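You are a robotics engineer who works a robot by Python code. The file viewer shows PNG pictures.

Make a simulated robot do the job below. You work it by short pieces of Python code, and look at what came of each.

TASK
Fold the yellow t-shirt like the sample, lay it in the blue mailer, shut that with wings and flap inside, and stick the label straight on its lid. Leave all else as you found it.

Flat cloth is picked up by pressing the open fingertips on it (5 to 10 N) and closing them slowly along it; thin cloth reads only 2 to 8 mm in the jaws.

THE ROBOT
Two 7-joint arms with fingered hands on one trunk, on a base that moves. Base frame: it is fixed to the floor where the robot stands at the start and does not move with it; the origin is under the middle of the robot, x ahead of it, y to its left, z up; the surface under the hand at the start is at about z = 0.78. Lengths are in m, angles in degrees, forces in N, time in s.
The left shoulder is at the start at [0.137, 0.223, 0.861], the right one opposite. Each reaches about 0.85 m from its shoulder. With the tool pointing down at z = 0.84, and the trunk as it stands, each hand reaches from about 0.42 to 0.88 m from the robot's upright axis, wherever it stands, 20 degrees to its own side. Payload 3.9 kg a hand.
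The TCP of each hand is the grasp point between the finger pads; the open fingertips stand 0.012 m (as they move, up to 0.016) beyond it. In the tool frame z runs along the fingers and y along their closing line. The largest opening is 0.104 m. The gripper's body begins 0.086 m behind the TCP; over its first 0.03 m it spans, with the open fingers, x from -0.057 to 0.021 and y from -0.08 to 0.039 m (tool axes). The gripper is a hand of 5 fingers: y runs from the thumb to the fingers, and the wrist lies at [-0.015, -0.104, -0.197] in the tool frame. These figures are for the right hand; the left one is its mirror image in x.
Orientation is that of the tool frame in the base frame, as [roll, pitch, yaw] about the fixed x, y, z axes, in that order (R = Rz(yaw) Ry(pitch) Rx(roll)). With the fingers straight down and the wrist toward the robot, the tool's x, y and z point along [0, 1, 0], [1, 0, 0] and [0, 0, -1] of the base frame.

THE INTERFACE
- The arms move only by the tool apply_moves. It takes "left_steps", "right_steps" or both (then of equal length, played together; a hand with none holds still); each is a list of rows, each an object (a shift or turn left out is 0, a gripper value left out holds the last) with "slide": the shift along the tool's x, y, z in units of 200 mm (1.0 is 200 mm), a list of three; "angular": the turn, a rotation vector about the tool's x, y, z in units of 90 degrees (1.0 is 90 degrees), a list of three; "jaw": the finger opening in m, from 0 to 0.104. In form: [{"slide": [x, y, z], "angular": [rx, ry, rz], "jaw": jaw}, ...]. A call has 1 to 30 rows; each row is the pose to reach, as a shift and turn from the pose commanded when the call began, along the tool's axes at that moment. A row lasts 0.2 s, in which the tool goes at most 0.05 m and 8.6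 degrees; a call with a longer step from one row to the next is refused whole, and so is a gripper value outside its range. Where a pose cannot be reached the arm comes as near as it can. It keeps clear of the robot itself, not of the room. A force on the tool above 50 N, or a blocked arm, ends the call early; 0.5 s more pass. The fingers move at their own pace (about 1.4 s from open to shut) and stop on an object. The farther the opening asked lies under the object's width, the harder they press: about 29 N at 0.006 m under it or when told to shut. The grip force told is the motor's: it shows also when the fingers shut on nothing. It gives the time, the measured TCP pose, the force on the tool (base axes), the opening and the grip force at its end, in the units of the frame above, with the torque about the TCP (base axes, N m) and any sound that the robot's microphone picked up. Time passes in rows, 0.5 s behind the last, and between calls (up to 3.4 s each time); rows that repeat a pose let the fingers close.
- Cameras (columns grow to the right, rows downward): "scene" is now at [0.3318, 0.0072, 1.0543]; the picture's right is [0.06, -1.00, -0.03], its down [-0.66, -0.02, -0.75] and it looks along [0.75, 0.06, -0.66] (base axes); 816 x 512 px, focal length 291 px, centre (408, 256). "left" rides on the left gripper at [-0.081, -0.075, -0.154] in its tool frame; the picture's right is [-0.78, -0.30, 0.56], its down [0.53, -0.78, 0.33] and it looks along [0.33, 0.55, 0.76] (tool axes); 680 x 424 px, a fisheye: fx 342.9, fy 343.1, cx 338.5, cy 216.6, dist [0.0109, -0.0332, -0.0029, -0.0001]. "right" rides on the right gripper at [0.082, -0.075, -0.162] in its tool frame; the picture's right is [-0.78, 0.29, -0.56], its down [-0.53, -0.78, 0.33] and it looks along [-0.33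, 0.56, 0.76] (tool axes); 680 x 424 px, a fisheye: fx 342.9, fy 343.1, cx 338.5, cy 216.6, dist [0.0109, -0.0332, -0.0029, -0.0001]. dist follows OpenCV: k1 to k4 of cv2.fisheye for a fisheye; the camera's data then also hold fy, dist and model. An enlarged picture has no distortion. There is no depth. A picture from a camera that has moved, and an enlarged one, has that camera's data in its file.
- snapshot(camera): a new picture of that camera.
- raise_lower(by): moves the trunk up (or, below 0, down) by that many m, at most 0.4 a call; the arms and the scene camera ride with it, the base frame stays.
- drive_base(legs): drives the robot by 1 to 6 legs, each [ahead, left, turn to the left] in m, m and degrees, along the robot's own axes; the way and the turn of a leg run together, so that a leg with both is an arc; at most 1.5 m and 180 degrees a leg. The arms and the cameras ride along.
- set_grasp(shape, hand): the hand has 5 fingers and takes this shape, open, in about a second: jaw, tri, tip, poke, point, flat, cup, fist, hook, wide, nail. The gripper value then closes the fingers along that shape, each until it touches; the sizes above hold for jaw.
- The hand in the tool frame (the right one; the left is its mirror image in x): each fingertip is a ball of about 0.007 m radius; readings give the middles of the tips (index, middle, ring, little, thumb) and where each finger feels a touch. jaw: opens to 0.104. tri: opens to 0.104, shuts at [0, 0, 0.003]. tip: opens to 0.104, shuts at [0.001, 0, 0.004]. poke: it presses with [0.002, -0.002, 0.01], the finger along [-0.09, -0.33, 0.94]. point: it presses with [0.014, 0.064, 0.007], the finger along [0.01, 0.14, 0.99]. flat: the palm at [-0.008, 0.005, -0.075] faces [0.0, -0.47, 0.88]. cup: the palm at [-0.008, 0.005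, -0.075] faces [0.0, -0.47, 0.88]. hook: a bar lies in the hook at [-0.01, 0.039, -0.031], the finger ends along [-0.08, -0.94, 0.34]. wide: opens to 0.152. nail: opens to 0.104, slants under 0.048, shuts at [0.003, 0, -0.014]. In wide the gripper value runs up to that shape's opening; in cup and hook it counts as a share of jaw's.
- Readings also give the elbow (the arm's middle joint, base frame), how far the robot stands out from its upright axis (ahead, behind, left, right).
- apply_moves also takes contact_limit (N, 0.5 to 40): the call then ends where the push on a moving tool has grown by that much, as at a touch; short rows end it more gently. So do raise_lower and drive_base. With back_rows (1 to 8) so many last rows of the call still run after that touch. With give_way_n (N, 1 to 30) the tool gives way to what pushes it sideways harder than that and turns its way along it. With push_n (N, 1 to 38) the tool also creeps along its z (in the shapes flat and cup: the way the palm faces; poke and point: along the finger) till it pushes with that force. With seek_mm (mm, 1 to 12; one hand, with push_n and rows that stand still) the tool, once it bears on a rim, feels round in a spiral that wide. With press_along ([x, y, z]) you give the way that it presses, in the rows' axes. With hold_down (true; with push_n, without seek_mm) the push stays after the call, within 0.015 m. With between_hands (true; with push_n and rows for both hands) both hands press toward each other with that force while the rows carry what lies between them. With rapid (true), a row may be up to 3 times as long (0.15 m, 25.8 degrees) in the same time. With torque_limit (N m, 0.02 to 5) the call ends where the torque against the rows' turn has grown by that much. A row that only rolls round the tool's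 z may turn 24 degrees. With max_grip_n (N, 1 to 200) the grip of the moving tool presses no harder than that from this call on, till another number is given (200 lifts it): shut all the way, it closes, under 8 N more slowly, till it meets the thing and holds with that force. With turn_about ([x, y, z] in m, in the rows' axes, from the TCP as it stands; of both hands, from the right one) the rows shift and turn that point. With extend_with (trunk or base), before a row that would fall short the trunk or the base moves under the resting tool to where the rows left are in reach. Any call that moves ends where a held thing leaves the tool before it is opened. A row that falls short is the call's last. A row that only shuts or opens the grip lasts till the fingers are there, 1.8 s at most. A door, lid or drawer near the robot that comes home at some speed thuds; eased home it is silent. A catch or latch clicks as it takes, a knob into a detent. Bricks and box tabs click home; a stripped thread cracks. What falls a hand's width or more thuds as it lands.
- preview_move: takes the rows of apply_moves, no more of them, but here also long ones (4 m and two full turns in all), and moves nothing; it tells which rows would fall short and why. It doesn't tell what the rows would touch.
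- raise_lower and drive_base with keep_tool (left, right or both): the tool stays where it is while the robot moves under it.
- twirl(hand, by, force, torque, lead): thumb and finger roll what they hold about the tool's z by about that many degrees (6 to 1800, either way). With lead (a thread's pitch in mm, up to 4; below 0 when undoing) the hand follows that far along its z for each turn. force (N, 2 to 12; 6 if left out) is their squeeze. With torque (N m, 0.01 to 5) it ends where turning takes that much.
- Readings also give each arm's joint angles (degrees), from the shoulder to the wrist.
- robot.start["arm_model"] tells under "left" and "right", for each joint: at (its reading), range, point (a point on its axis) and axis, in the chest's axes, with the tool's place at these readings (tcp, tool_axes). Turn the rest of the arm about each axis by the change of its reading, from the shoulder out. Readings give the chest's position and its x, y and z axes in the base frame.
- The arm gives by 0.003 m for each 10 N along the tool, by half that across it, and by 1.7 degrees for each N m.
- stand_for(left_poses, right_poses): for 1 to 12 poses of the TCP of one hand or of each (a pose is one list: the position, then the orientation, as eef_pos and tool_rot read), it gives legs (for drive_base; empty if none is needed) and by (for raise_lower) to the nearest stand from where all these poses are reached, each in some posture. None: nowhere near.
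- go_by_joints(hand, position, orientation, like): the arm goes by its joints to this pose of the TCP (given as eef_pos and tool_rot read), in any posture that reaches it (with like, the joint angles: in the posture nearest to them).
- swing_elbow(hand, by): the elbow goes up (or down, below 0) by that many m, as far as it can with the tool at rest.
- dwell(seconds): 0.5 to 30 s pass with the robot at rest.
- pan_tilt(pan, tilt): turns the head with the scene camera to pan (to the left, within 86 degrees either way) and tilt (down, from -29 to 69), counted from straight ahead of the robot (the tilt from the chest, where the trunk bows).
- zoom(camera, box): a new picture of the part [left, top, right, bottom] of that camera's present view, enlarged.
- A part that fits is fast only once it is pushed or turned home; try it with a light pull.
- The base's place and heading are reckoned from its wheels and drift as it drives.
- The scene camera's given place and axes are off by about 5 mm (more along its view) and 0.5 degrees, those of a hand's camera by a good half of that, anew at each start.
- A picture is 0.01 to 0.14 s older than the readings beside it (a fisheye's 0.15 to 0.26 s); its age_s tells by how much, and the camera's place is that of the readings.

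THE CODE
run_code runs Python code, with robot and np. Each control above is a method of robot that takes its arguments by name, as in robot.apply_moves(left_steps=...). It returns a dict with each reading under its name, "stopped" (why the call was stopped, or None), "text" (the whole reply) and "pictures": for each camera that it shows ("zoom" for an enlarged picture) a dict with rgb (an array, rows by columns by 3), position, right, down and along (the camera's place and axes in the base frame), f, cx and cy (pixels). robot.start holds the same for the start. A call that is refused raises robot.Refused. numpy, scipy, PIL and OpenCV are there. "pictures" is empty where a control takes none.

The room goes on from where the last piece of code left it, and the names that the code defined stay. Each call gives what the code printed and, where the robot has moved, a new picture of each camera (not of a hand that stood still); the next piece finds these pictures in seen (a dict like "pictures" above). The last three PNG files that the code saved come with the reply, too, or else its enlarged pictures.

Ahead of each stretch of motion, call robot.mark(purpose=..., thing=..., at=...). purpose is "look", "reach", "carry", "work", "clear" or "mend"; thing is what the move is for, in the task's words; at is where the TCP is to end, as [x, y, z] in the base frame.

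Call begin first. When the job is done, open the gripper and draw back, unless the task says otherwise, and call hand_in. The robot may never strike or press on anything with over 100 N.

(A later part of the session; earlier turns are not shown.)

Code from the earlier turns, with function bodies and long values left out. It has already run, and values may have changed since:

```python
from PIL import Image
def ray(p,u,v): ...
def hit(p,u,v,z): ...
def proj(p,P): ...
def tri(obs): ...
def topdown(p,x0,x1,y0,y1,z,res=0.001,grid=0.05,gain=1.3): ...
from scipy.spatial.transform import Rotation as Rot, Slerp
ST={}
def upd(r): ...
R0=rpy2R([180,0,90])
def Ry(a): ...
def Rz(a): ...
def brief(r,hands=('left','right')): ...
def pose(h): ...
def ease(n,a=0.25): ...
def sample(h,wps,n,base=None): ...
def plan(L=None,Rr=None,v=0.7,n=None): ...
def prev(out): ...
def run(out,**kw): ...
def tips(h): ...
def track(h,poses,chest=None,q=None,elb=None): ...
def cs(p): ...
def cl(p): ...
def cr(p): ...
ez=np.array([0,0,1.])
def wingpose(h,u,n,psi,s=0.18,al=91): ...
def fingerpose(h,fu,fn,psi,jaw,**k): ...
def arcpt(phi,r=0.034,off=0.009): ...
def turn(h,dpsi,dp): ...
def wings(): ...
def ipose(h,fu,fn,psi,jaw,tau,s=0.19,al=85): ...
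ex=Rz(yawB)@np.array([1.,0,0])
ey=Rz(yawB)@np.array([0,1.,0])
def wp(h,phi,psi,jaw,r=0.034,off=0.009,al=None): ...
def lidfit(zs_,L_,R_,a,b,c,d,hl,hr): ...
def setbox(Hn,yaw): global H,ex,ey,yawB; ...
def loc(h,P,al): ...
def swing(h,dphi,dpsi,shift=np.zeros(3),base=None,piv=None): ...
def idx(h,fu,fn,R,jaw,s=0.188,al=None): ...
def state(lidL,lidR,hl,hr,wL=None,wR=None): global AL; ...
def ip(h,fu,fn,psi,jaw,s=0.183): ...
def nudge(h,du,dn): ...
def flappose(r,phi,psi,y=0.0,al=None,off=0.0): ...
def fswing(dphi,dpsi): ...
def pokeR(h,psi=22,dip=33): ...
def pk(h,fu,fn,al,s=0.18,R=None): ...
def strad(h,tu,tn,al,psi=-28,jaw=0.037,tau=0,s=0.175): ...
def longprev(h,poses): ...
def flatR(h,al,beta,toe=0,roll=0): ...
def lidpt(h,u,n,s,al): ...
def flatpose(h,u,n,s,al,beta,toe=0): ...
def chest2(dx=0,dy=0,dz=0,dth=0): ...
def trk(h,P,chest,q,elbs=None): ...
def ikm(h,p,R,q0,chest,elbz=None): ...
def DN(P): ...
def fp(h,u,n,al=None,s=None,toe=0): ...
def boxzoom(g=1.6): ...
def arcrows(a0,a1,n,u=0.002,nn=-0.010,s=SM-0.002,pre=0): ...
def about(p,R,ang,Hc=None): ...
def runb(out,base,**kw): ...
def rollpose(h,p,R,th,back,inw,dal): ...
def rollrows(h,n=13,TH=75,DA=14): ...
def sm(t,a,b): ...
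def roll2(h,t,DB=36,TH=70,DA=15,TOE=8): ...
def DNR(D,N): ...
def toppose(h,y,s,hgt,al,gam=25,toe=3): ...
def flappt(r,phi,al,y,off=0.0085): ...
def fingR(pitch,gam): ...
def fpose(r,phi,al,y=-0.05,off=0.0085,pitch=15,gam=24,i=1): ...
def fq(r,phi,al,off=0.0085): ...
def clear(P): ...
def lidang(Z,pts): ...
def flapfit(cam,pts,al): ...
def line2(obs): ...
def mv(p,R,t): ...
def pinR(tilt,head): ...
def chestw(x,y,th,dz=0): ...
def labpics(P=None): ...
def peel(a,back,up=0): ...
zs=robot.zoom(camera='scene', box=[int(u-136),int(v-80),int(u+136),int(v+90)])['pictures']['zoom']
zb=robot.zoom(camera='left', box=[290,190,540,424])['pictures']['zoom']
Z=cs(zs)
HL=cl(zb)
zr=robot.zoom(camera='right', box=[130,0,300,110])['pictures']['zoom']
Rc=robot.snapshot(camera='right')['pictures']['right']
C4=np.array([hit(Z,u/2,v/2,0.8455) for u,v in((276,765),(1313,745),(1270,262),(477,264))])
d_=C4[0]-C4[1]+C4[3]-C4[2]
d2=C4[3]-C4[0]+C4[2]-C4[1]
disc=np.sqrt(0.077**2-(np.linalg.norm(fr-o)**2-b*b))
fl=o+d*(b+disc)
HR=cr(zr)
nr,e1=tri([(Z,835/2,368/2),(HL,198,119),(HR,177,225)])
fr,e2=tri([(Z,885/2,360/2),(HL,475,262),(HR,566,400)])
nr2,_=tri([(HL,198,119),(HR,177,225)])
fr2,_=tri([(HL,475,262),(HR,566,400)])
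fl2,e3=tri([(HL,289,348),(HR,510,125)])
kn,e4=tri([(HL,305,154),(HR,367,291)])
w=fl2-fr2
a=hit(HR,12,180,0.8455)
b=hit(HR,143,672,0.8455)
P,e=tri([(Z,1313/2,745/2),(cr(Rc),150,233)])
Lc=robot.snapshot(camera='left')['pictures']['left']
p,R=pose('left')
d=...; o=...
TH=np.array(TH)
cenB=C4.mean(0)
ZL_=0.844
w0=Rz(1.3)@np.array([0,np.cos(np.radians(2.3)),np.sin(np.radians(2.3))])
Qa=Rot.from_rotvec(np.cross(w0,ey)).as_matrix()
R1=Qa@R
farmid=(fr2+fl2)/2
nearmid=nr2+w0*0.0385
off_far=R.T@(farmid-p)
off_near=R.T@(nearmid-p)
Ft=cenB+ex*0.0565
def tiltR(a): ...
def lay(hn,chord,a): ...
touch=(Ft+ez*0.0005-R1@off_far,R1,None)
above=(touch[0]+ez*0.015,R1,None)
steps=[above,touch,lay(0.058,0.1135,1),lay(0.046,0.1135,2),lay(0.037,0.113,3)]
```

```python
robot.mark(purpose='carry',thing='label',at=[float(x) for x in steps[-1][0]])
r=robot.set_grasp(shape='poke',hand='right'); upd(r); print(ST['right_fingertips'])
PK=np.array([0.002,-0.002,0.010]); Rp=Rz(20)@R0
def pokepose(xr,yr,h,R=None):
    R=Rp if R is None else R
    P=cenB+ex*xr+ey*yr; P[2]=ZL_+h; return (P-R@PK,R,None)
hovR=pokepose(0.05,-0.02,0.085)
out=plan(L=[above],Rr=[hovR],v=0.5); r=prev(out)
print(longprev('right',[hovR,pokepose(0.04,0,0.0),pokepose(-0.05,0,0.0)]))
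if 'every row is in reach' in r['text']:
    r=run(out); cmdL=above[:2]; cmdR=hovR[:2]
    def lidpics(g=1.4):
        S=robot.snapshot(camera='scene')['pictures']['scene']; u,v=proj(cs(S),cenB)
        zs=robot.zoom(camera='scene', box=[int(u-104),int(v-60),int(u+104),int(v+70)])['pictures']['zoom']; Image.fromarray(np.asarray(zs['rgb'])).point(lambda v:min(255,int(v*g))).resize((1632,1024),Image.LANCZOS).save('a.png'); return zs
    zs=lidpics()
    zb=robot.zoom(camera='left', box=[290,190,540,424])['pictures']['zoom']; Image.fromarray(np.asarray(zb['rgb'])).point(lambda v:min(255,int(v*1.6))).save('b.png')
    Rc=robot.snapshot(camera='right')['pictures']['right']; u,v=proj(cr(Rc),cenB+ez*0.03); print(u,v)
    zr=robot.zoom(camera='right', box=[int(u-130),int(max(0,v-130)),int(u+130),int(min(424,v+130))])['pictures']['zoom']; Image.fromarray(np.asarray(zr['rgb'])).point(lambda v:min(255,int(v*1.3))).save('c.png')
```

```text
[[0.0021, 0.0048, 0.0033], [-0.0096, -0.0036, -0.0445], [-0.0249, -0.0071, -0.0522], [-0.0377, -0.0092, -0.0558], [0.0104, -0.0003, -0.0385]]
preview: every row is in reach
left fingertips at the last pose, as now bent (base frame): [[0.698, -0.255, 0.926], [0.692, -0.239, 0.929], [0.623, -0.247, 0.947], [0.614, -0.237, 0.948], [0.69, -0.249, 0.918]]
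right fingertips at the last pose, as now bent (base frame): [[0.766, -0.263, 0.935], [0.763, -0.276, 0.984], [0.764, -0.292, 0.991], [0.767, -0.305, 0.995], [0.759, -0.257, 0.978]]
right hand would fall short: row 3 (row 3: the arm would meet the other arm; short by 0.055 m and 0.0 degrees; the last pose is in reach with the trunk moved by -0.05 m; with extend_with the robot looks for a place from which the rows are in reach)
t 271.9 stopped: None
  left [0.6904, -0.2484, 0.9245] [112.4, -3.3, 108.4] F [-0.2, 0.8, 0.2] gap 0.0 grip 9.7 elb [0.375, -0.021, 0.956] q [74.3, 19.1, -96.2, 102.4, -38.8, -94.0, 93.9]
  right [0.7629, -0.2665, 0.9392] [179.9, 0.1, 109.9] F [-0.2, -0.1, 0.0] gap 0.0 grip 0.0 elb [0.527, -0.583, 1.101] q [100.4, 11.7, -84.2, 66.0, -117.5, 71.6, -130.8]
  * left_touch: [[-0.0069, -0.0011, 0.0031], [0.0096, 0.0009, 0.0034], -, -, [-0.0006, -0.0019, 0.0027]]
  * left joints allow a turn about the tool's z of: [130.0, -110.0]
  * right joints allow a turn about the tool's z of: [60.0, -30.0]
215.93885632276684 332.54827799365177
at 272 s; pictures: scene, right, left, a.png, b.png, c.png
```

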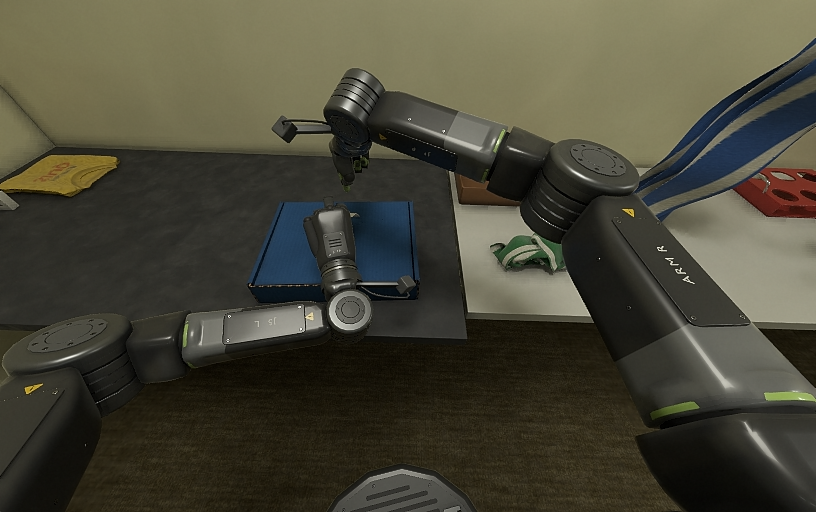

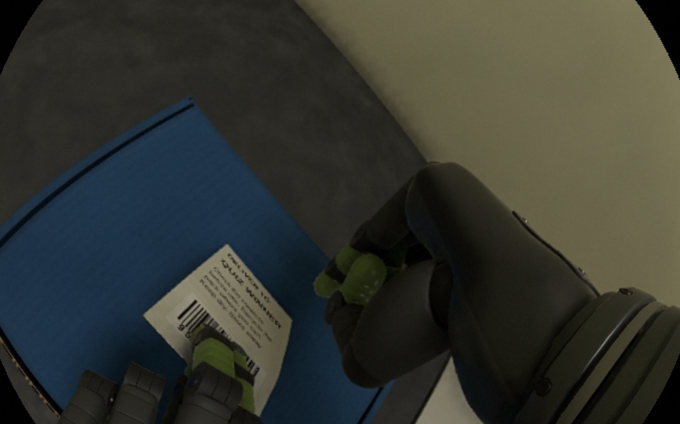

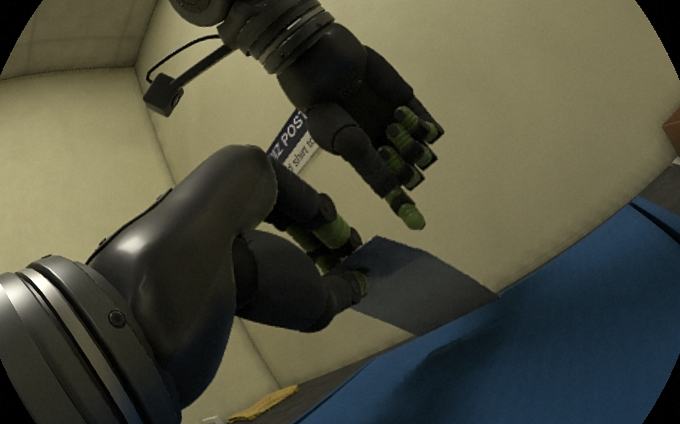

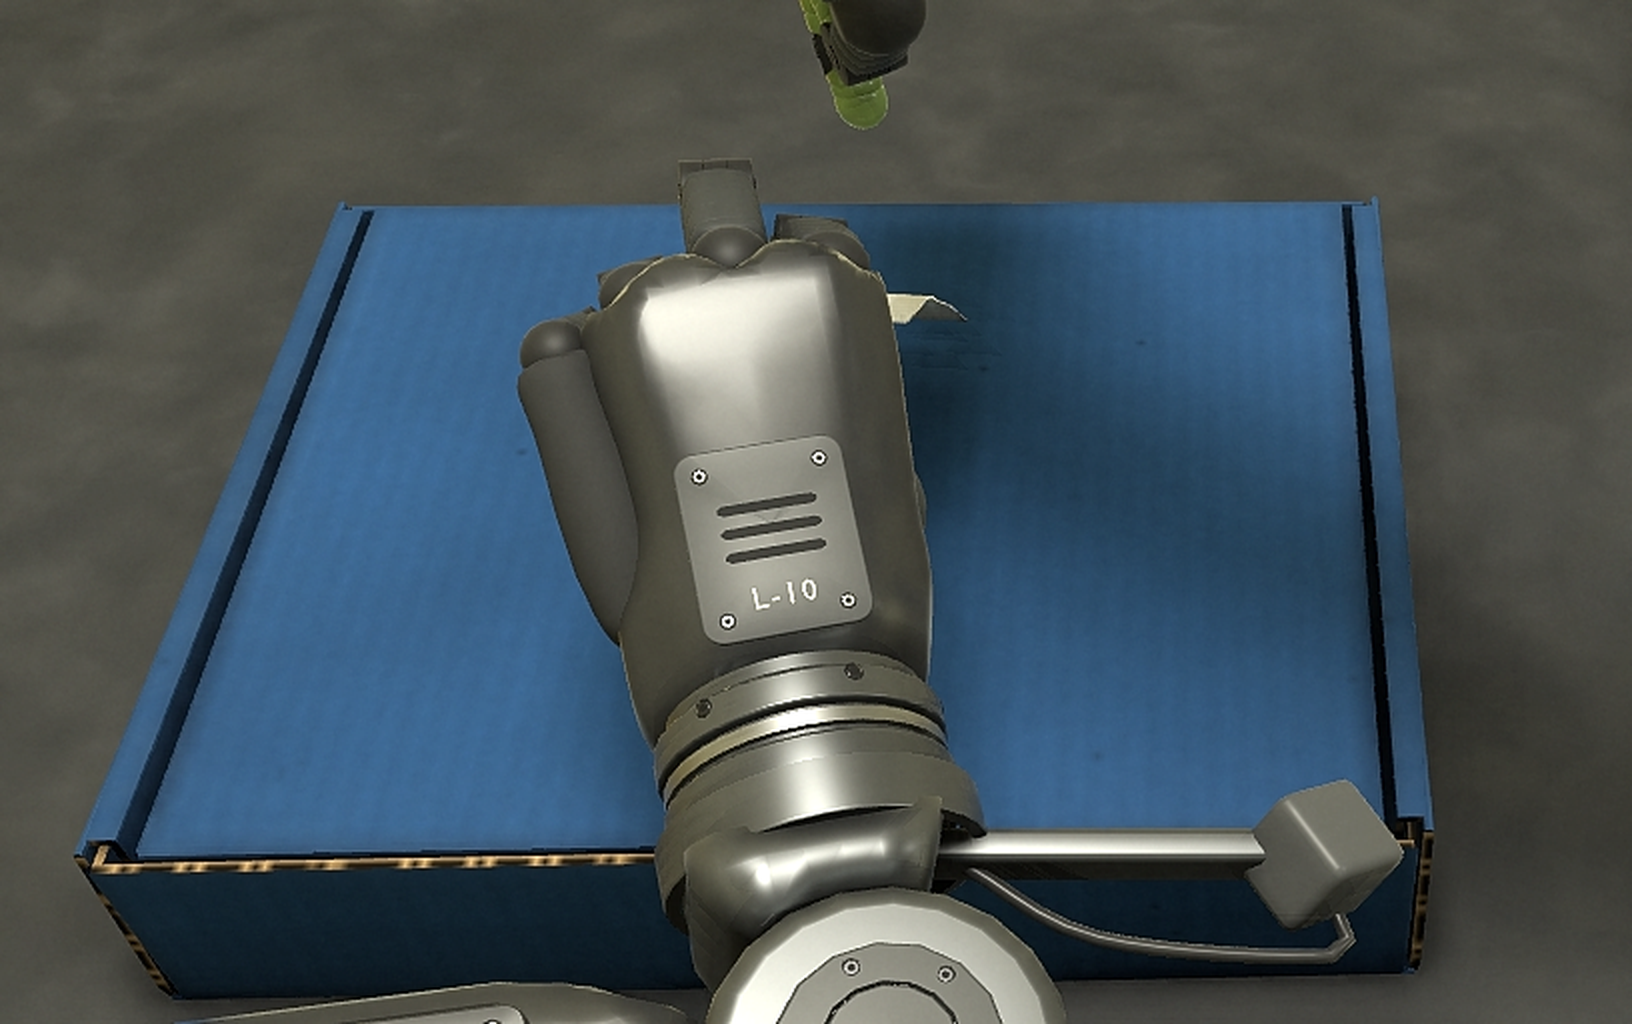

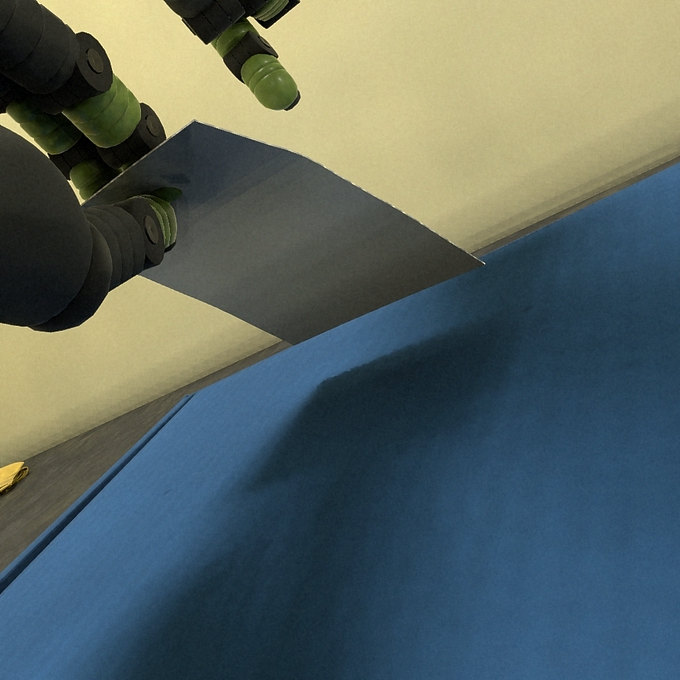

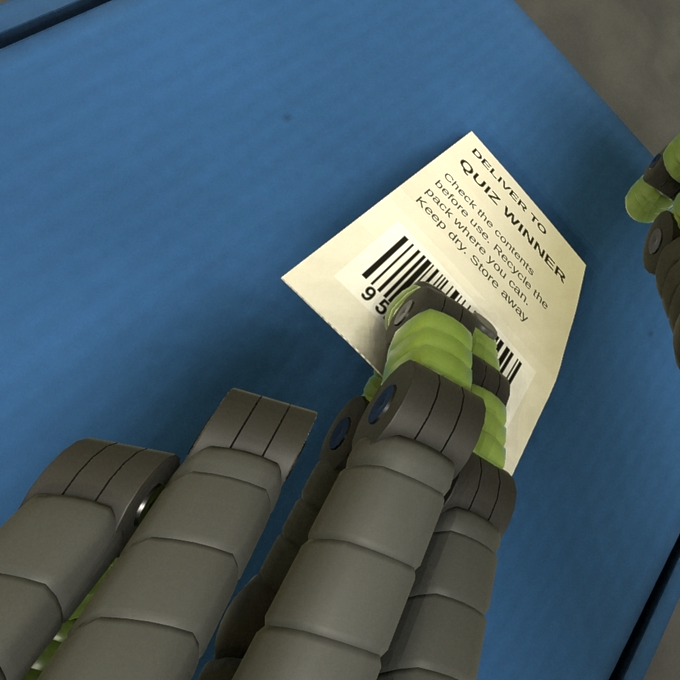

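```python
HL=cl(zb); HR=cr(zr); Z=cs(zs)
fr3,e1=tri([(HL,485,264),(HR,587,263)]); fl3,e2=tri([(HL,296,346),(HR,471,131)]); print(fr3,e1,fl3,e2)
w=fl3-fr3; print('width',np.linalg.norm(w),'edge yaw',np.degrees(np.arctan2(-w[0],w[1])),'roll',np.degrees(np.arcsin(w[2]/np.linalg.norm(w))))
zm=(fr3[2]+fl3[2])/2; a=hit(HR,471,131,zm); b=hit(HR,587,263,zm); print('edge yaw if level',np.degrees(np.arctan2(-(a-b)[0],(a-b)[1])))
a=hit(HR,518,2,0.847); b=hit(HR,652,155,0.847); print('hinge',a,b,np.degrees(np.arctan2(-(a-b)[0],(a-b)[1])))
a=hit(HR,2,47,0.846); b=hit(HR,108,2,0.846); print('left edge',a,b,np.degrees(np.arctan2((b-a)[1],(b-a)[0])))
print('far mid rel centre',((fr3+fl3)/2-cenB)@np.array([ex,ey,ez]).T)
ts=ease(10)
rowsL=sample('left',steps[1:],10,base=cmdL)
endR=pokepose(0.042,0.0,0.012)
rowsR=[cmdR+(None,)]*3+sample('right',[pokepose(0.046,-0.004,0.04),endR],7,base=cmdR)
out={'left':rowsL,'right':rowsR}; r=prev(out)
```

```text
[ 0.7651 -0.2863  0.857 ] [0.0008032521098743061, 0.0008032521098743378] [ 0.7653 -0.2099  0.8581] [0.001353261727079169, 0.0013532617270790538]
width 0.07634781333428343 edge yaw -0.1521856681554858 roll 0.834110580663728
edge yaw if level -0.1298806869027156
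hinge [ 0.8319 -0.1726  0.847 ] [ 0.8346 -0.2772  0.847 ] 1.4628759520872152
left edge [ 0.6727 -0.0972  0.846 ] [ 0.7022 -0.0964  0.846 ] 1.6843188317308369
far mid rel centre [ 0.0558 -0.0025  0.012 ]
preview: every row is in reach
left fingertips at the last pose, as now bent (base frame): [[0.677, -0.257, 0.874], [0.673, -0.24, 0.878], [0.605, -0.248, 0.9], [0.596, -0.238, 0.901], [0.67, -0.25, 0.867]]
right fingertips at the last pose, as now bent (base frame): [[0.753, -0.246, 0.863], [0.753, -0.257, 0.913], [0.755, -0.273, 0.921], [0.758, -0.285, 0.927], [0.749, -0.243, 0.907]]
at 272 s; pictures: scene
```

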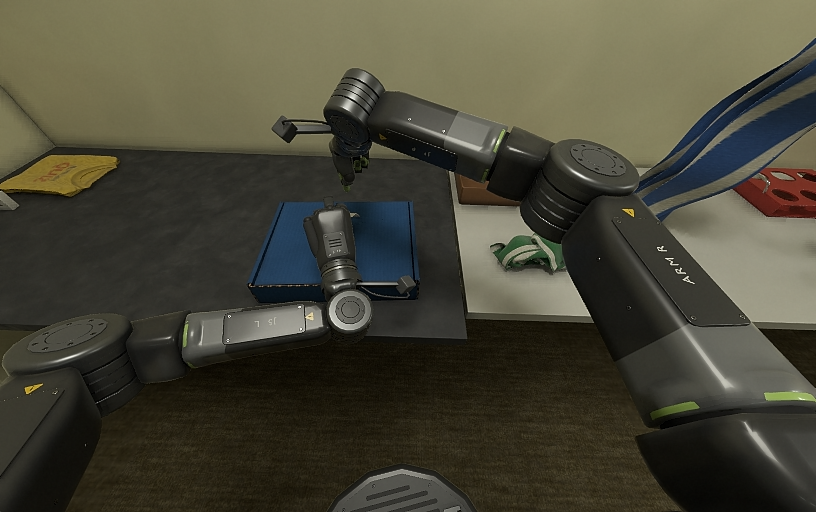

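```python
Qy=Rz(1.6)
steps2=[(Ft+Qy@(p_-Ft)+ey*0.002,Qy@R_,None) for p_,R_,_ in steps]
steps2[0]=(steps2[1][0]+ez*0.007,steps2[0][1],None)
rowsL=sample('left',steps2[:1],2,base=cmdL)+sample('left',steps2[1:],9,base=steps2[0][:2])
rowsR=[cmdR+(None,)]*3+sample('right',[pokepose(0.046,-0.004,0.045),pokepose(0.042,0.0,0.02)],8,base=cmdR)
out={'left':rowsL,'right':rowsR}
robot.mark(purpose='carry',thing='label',at=[float(x) for x in steps2[-1][0]])
r=runb(out,{'left':cmdL,'right':cmdR}); cmdL=rowsL[-1][:2]; cmdR=rowsR[-1][:2]
def handpics():
    zb=robot.zoom(camera='left', box=[290,170,540,404])['pictures']['zoom']; Image.fromarray(np.asarray(zb['rgb'])).point(lambda v:min(255,int(v*1.6))).save('b.png')
    Rc=robot.snapshot(camera='right')['pictures']['right']; u,v=proj(cr(Rc),cenB+ex*0.02)
    zr=robot.zoom(camera='right', box=[int(max(0,u-150)),int(max(0,v-150)),int(min(680,u+150)),int(min(424,v+150))])['pictures']['zoom']; Image.fromarray(np.asarray(zr['rgb'])).point(lambda v:min(255,int(v*1.3))).save('c.png')
    return zb,zr
zb,zr=handpics()
```

```text
t 275.3 stopped: None
  left [0.6712, -0.2507, 0.874] [115.3, -3.9, 110.0] F [-0.5, 1.2, 0.2] gap 0.0 grip 10.3 elb [0.366, -0.03, 0.93] q [69.4, 17.9, -98.2, 101.0, -40.6, -97.1, 95.1]
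  right [0.7542, -0.2469, 0.8741] [179.9, 0.1, 109.9] F [0.1, 0.1, -0.2] gap 0.0 grip 0.1 elb [0.527, -0.57, 1.0701] q [95.0, 9.4, -87.7, 65.7, -122.3, 67.0, -126.0]
  * left_touch: [[-0.0081, -0.0006, 0.0039], [0.0099, 0.0015, 0.0031], -, -, [-0.0012, -0.0004, 0.0022]]
  * left joints allow a turn about the tool's z of: [130.0, -110.0]
  * right joints allow a turn about the tool's z of: [60.0, -30.0]
at 275 s; pictures: scene, right, left, b.png, c.png
```

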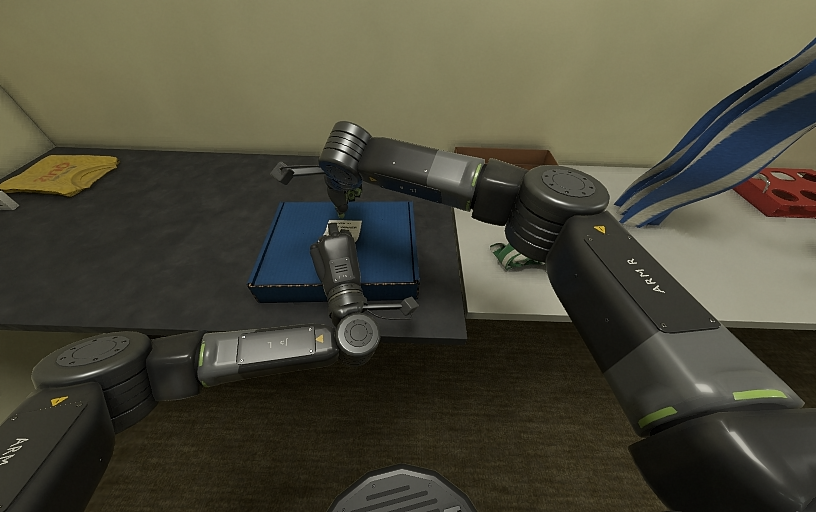

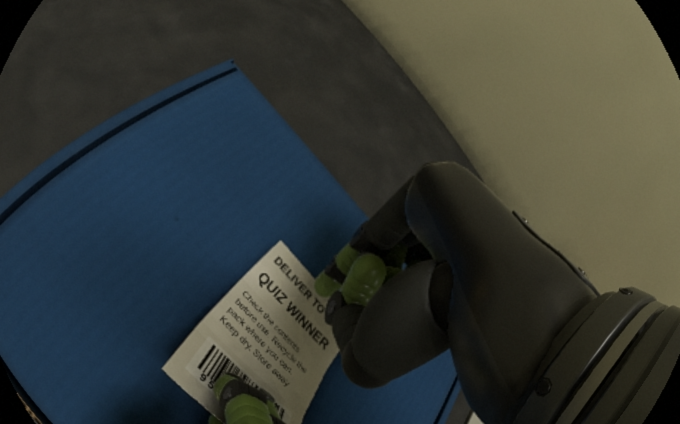

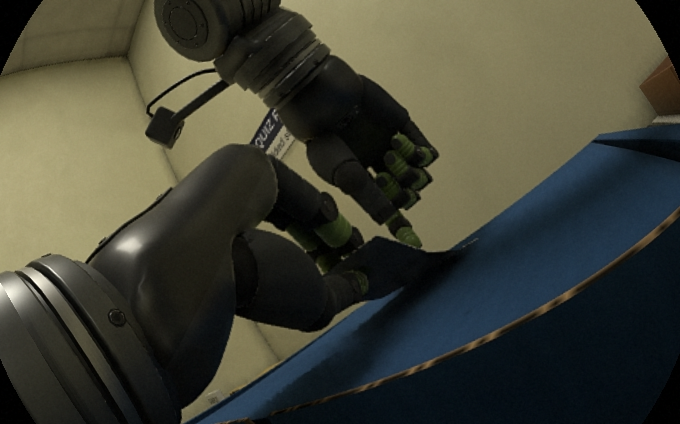

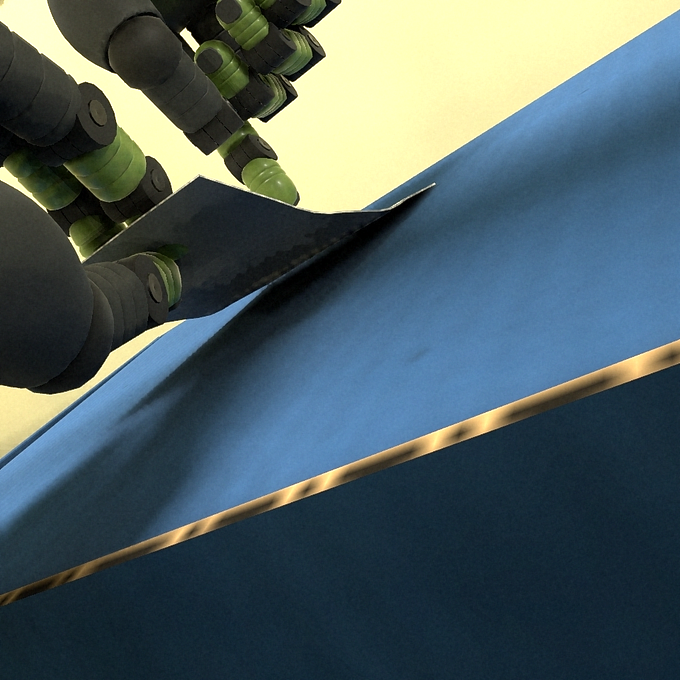

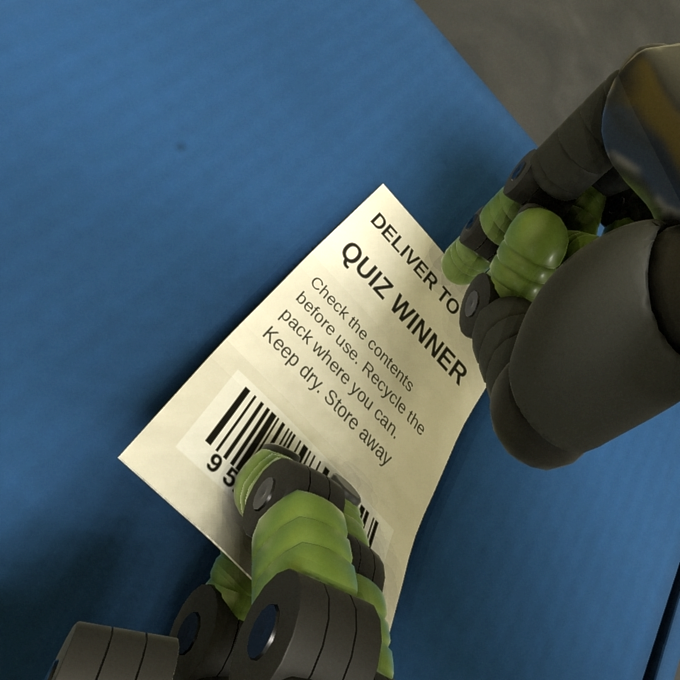

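```python
HR=cr(zr)
a=hit(HR,383,184,0.846); b=hit(HR,445,252,0.846); print('far edge',a,b,np.degrees(np.arctan2(-(a-b)[0],(a-b)[1])))
c_=hit(HR,302,258,0.846); print('left side yaw',np.degrees(np.arctan2((a-c_)[1],(a-c_)[0])),np.linalg.norm(a-c_))
a=hit(HR,415,1,0.847); b=hit(HR,537,147,0.847); print('hinge',a,b,np.degrees(np.arctan2(-(a-b)[0],(a-b)[1])))
zs=lidpics(); Z=cs(zs); Image.fromarray(topdown(Z,0.55,0.87,-0.44,-0.06,0.846,res=0.0004)).save('b.png')
```

```text
far edge [ 0.7629 -0.2106  0.846 ] [ 0.7642 -0.2444  0.846 ] 2.114805674241937
left side yaw 0.21727230718891338 0.039403916556723186
hinge [ 0.8306 -0.1625  0.847 ] [ 0.8326 -0.2438  0.847 ] 1.4509975841099259
at 275 s; pictures: a.png, b.png
```

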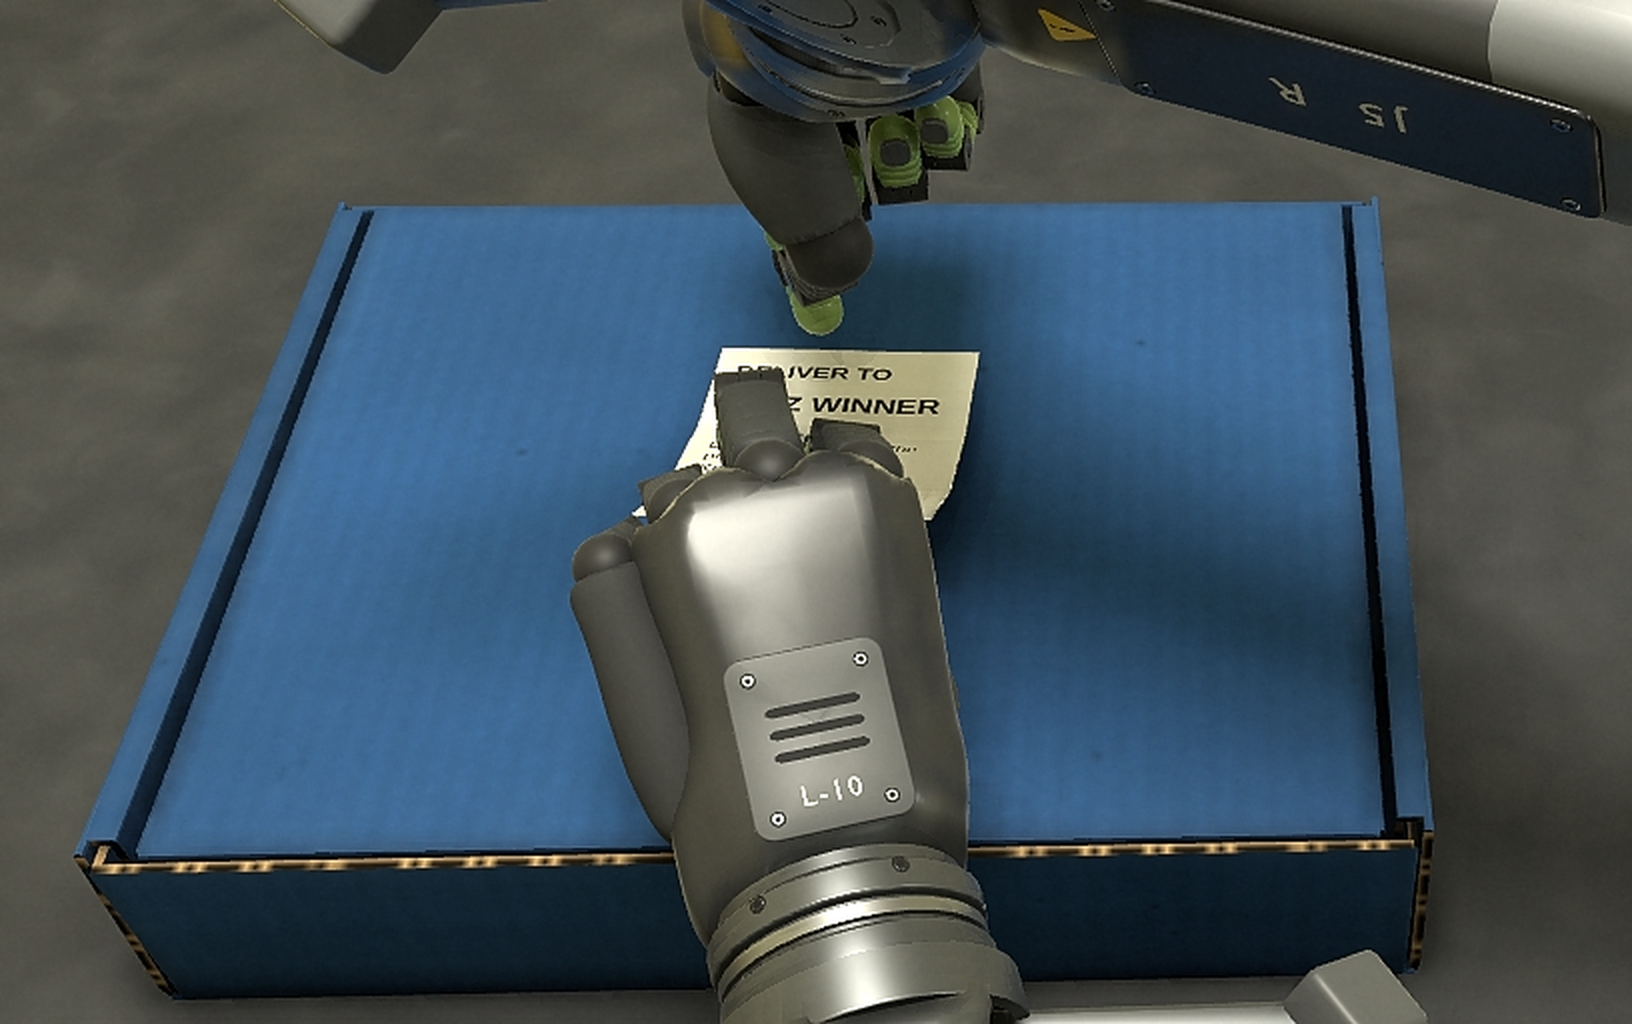

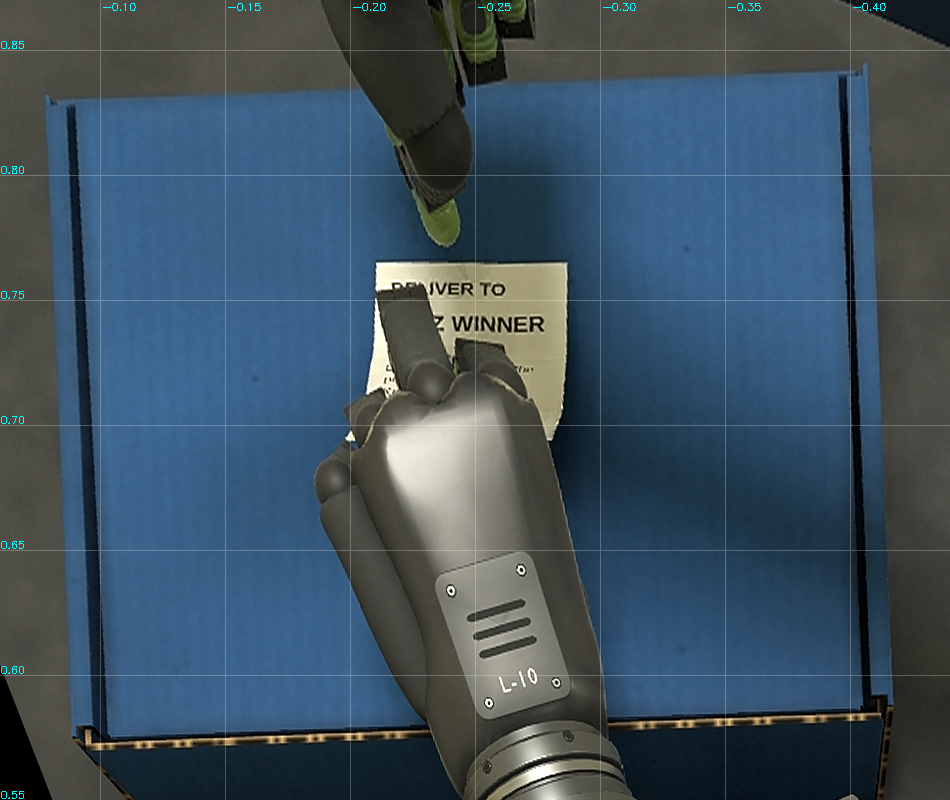

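```python
Fm=np.array([0.7645,-0.2485,0.845]); Qy=Rz(1.9)
newL=(Fm+Qy@(cmdL[0]-Fm),Qy@cmdL[1],None)
out={'left':sample('left',[newL],3,base=cmdL),'right':sample('right',[pokepose(0.038,-0.001,0.009)],3,base=cmdR)}
robot.mark(purpose='work',thing='label',at=[float(x) for x in pokepose(0.038,-0.001,0.0)[0]])
r=runb(out,{'left':cmdL,'right':cmdR}); cmdL=newL[:2]; cmdR=out['right'][-1][:2]
zs=lidpics(); Z=cs(zs); Image.fromarray(topdown(Z,0.66,0.87,-0.44,-0.06,0.846,res=0.0003,grid=0)).save('b.png')
```

```text
t 276.3 stopped: None
  left [0.6708, -0.2538, 0.8736] [115.4, -3.8, 112.1] F [-0.5, 1.2, 0.4] gap 0.0 grip 10.5 elb [0.368, -0.04, 0.927] q [68.8, 16.1, -97.5, 99.7, -40.5, -99.2, 94.0]
  right [0.7502, -0.248, 0.8632] [179.9, 0.1, 110.0] F [0.0, 0.1, 0.2] gap 0.0 grip 0.0 elb [0.527, -0.573, 1.064] q [94.1, 9.9, -88.3, 67.1, -123.3, 66.5, -124.6]
  * left_touch: [[-0.0081, -0.0011, 0.0026], [0.0094, 0.0009, 0.0032], -, -, [-0.0013, -0.0009, 0.0038]]
  * left joints allow a turn about the tool's z of: [130.0, -100.0]
  * right joints allow a turn about the tool's z of: [60.0, -30.0]
at 276 s; pictures: scene, right, left, a.png, b.png
```

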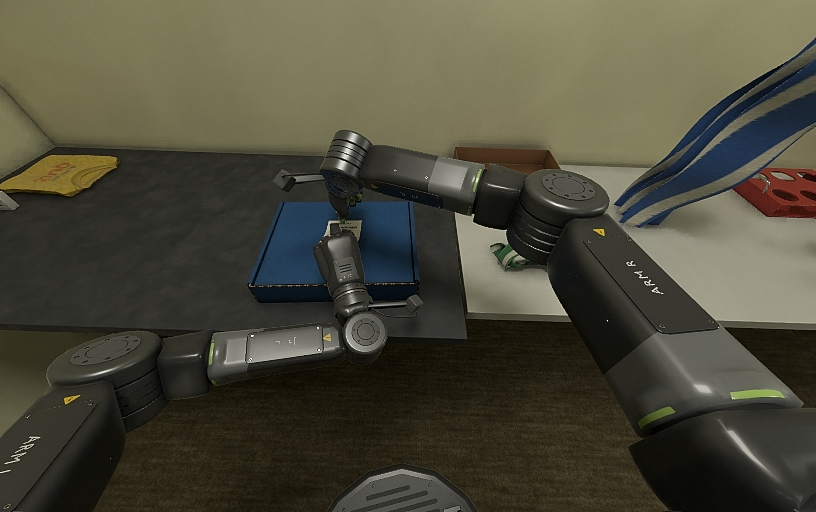

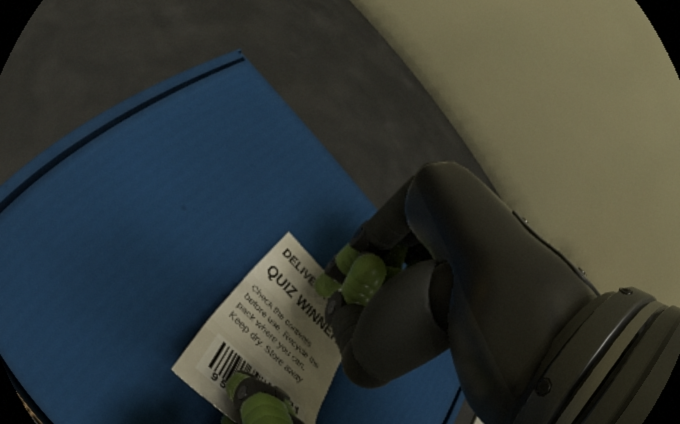

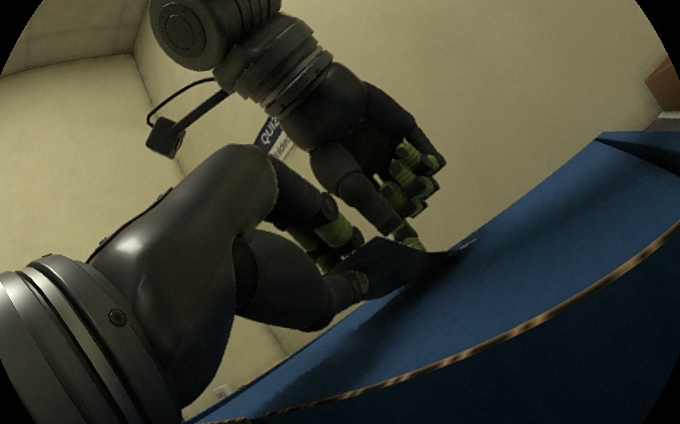

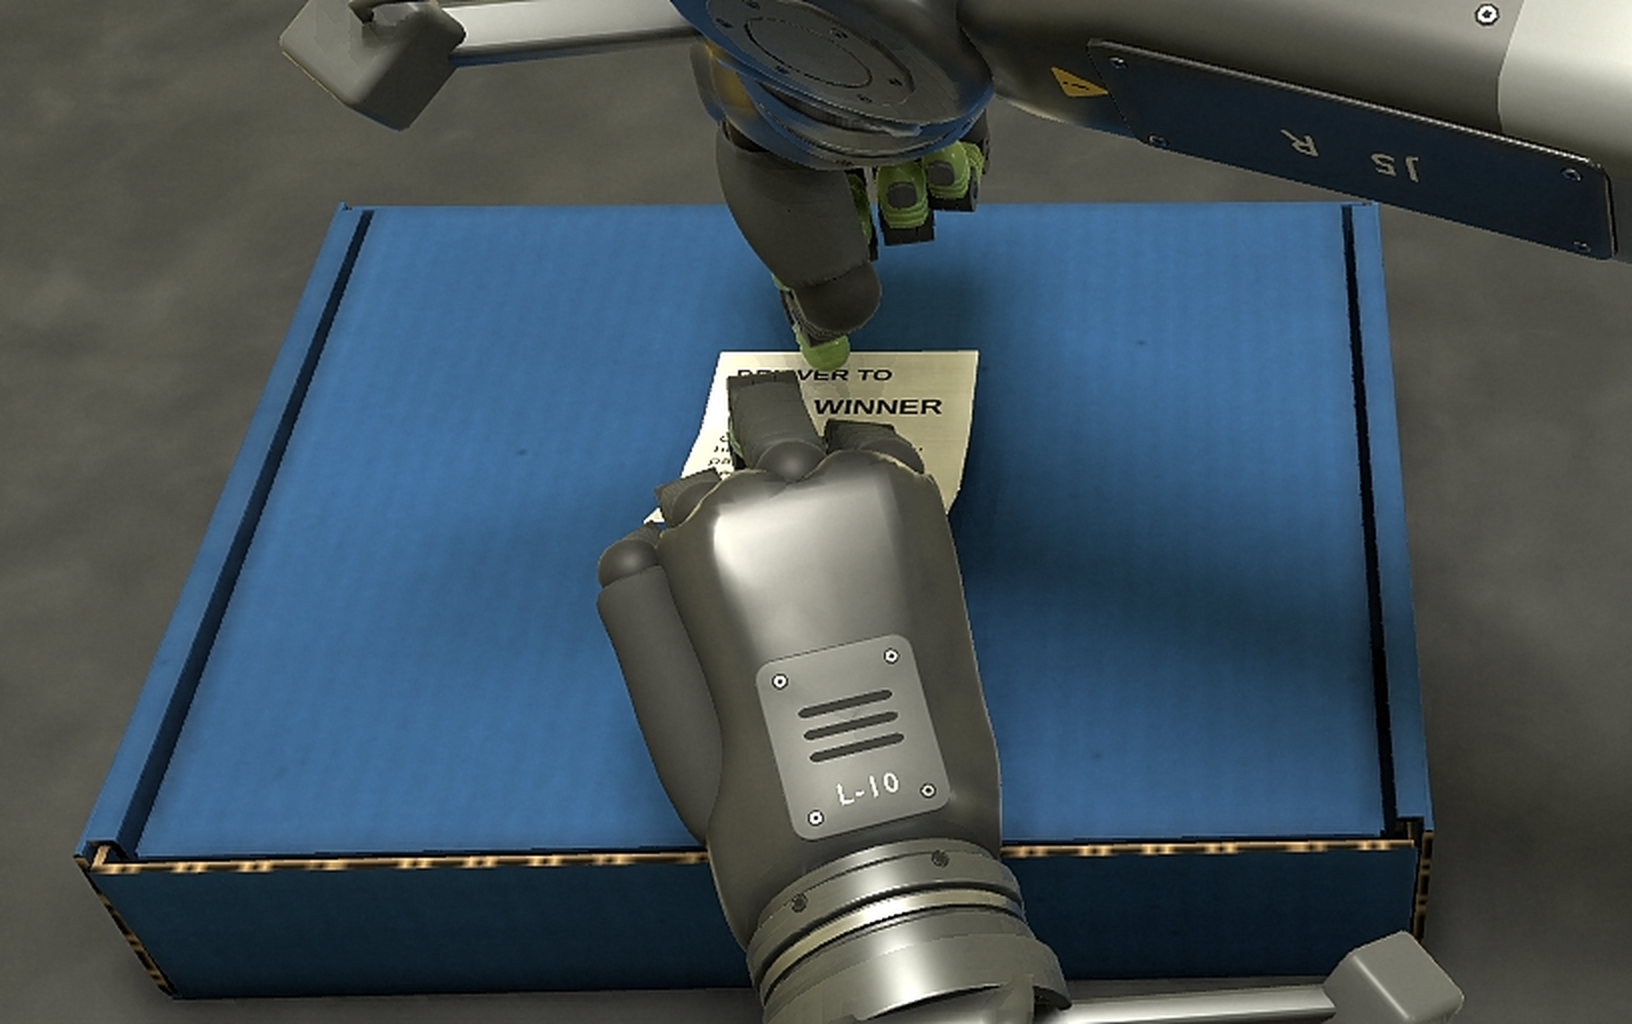

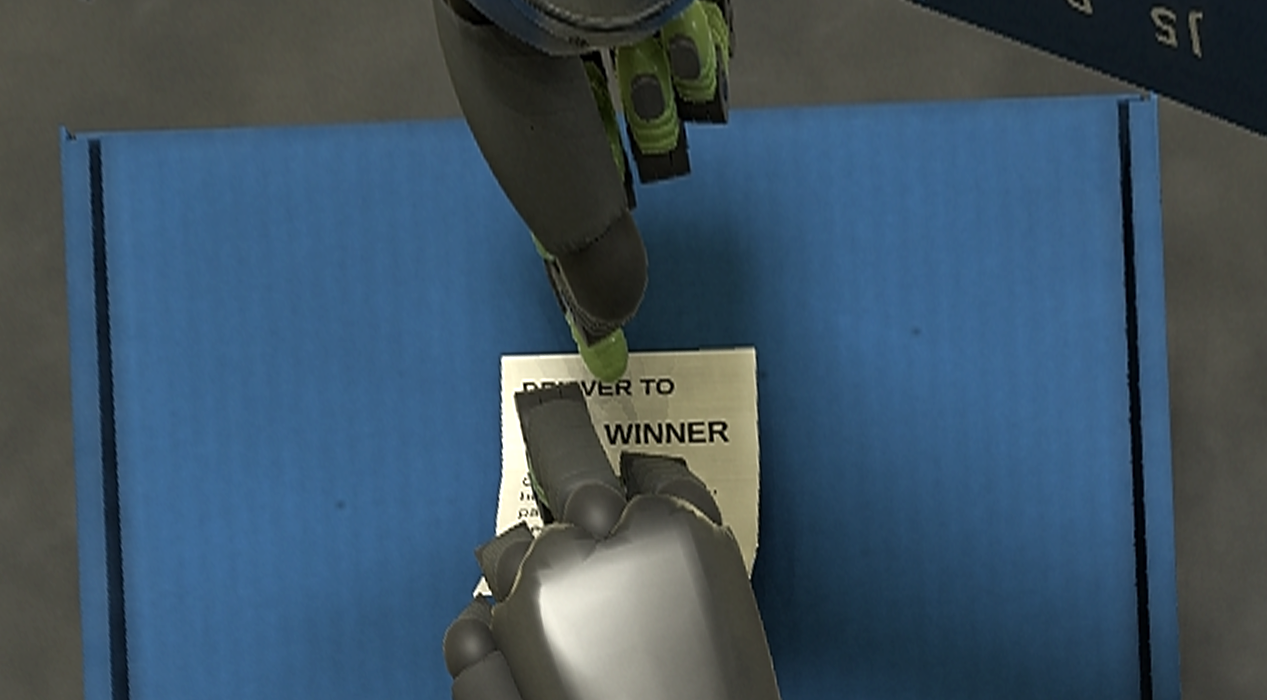

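```python
out={'right':[pokepose(0.037,-0.001,h_) for h_ in(0.005,0.002,0.0,-0.002,-0.004,-0.006,-0.008)]}
r=runb(out,{'right':cmdR},contact_limit=6); brief(r,('left',)); print(tips('right')[0])
zb,zr=handpics()
```

```text
t 278.1 stopped: stopped in row 6 (right hand): the force on the tool changed by as much as was asked; the commanded pose now lies on the row's line, as far along as the tool got
  right [0.7505, -0.248, 0.8562] [179.8, 0.1, 109.9] F [1.0, -0.3, 2.6] gap 0.0 grip 0.2 elb [0.526, -0.573, 1.061] q [93.5, 9.8, -88.7, 66.8, -123.8, 65.9, -124.3]
  * left_touch: [[-0.0092, -0.0006, 0.0035], [0.0107, 0.0012, 0.003], -, -, [-0.0013, -0.0013, 0.0035]]
  * right_touch: [[0.005, 0.0041, 0.0111], -, -, -, -]
  * right joints allow a turn about the tool's z of: [60.0, -30.0]
  * stopped in row 6 (right hand): the force on the tool changed by as much as was asked; the commanded pose now lies on the row's line, as far along as the tool got
t 278.1 stopped: stopped in row 6 (right hand): the force on the tool changed by as much as was asked; the commanded pose now lies on the row's line, as far along as the tool got
  left [0.6704, -0.2536, 0.8735] [115.4, -3.8, 112.0] F [-0.9, 1.2, 0.4] gap 0.0 grip 10.0 elb [0.368, -0.04, 0.926] q [68.8, 16.1, -97.5, 99.7, -40.5, -99.1, 94.0]
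  * left_touch: [[-0.0092, -0.0006, 0.0035], [0.0107, 0.0012, 0.003], -, -, [-0.0013, -0.0013, 0.0035]]
  * right_touch: [[0.005, 0.0041, 0.0111], -, -, -, -]
  * right joints allow a turn about the tool's z of: [60.0, -30.0]
  * stopped in row 6 (right hand): the force on the tool changed by as much as was asked; the commanded pose now lies on the row's line, as far along as the tool got
[ 0.7503 -0.2463  0.8533]
at 278 s; pictures: scene, right, b.png, c.png
```

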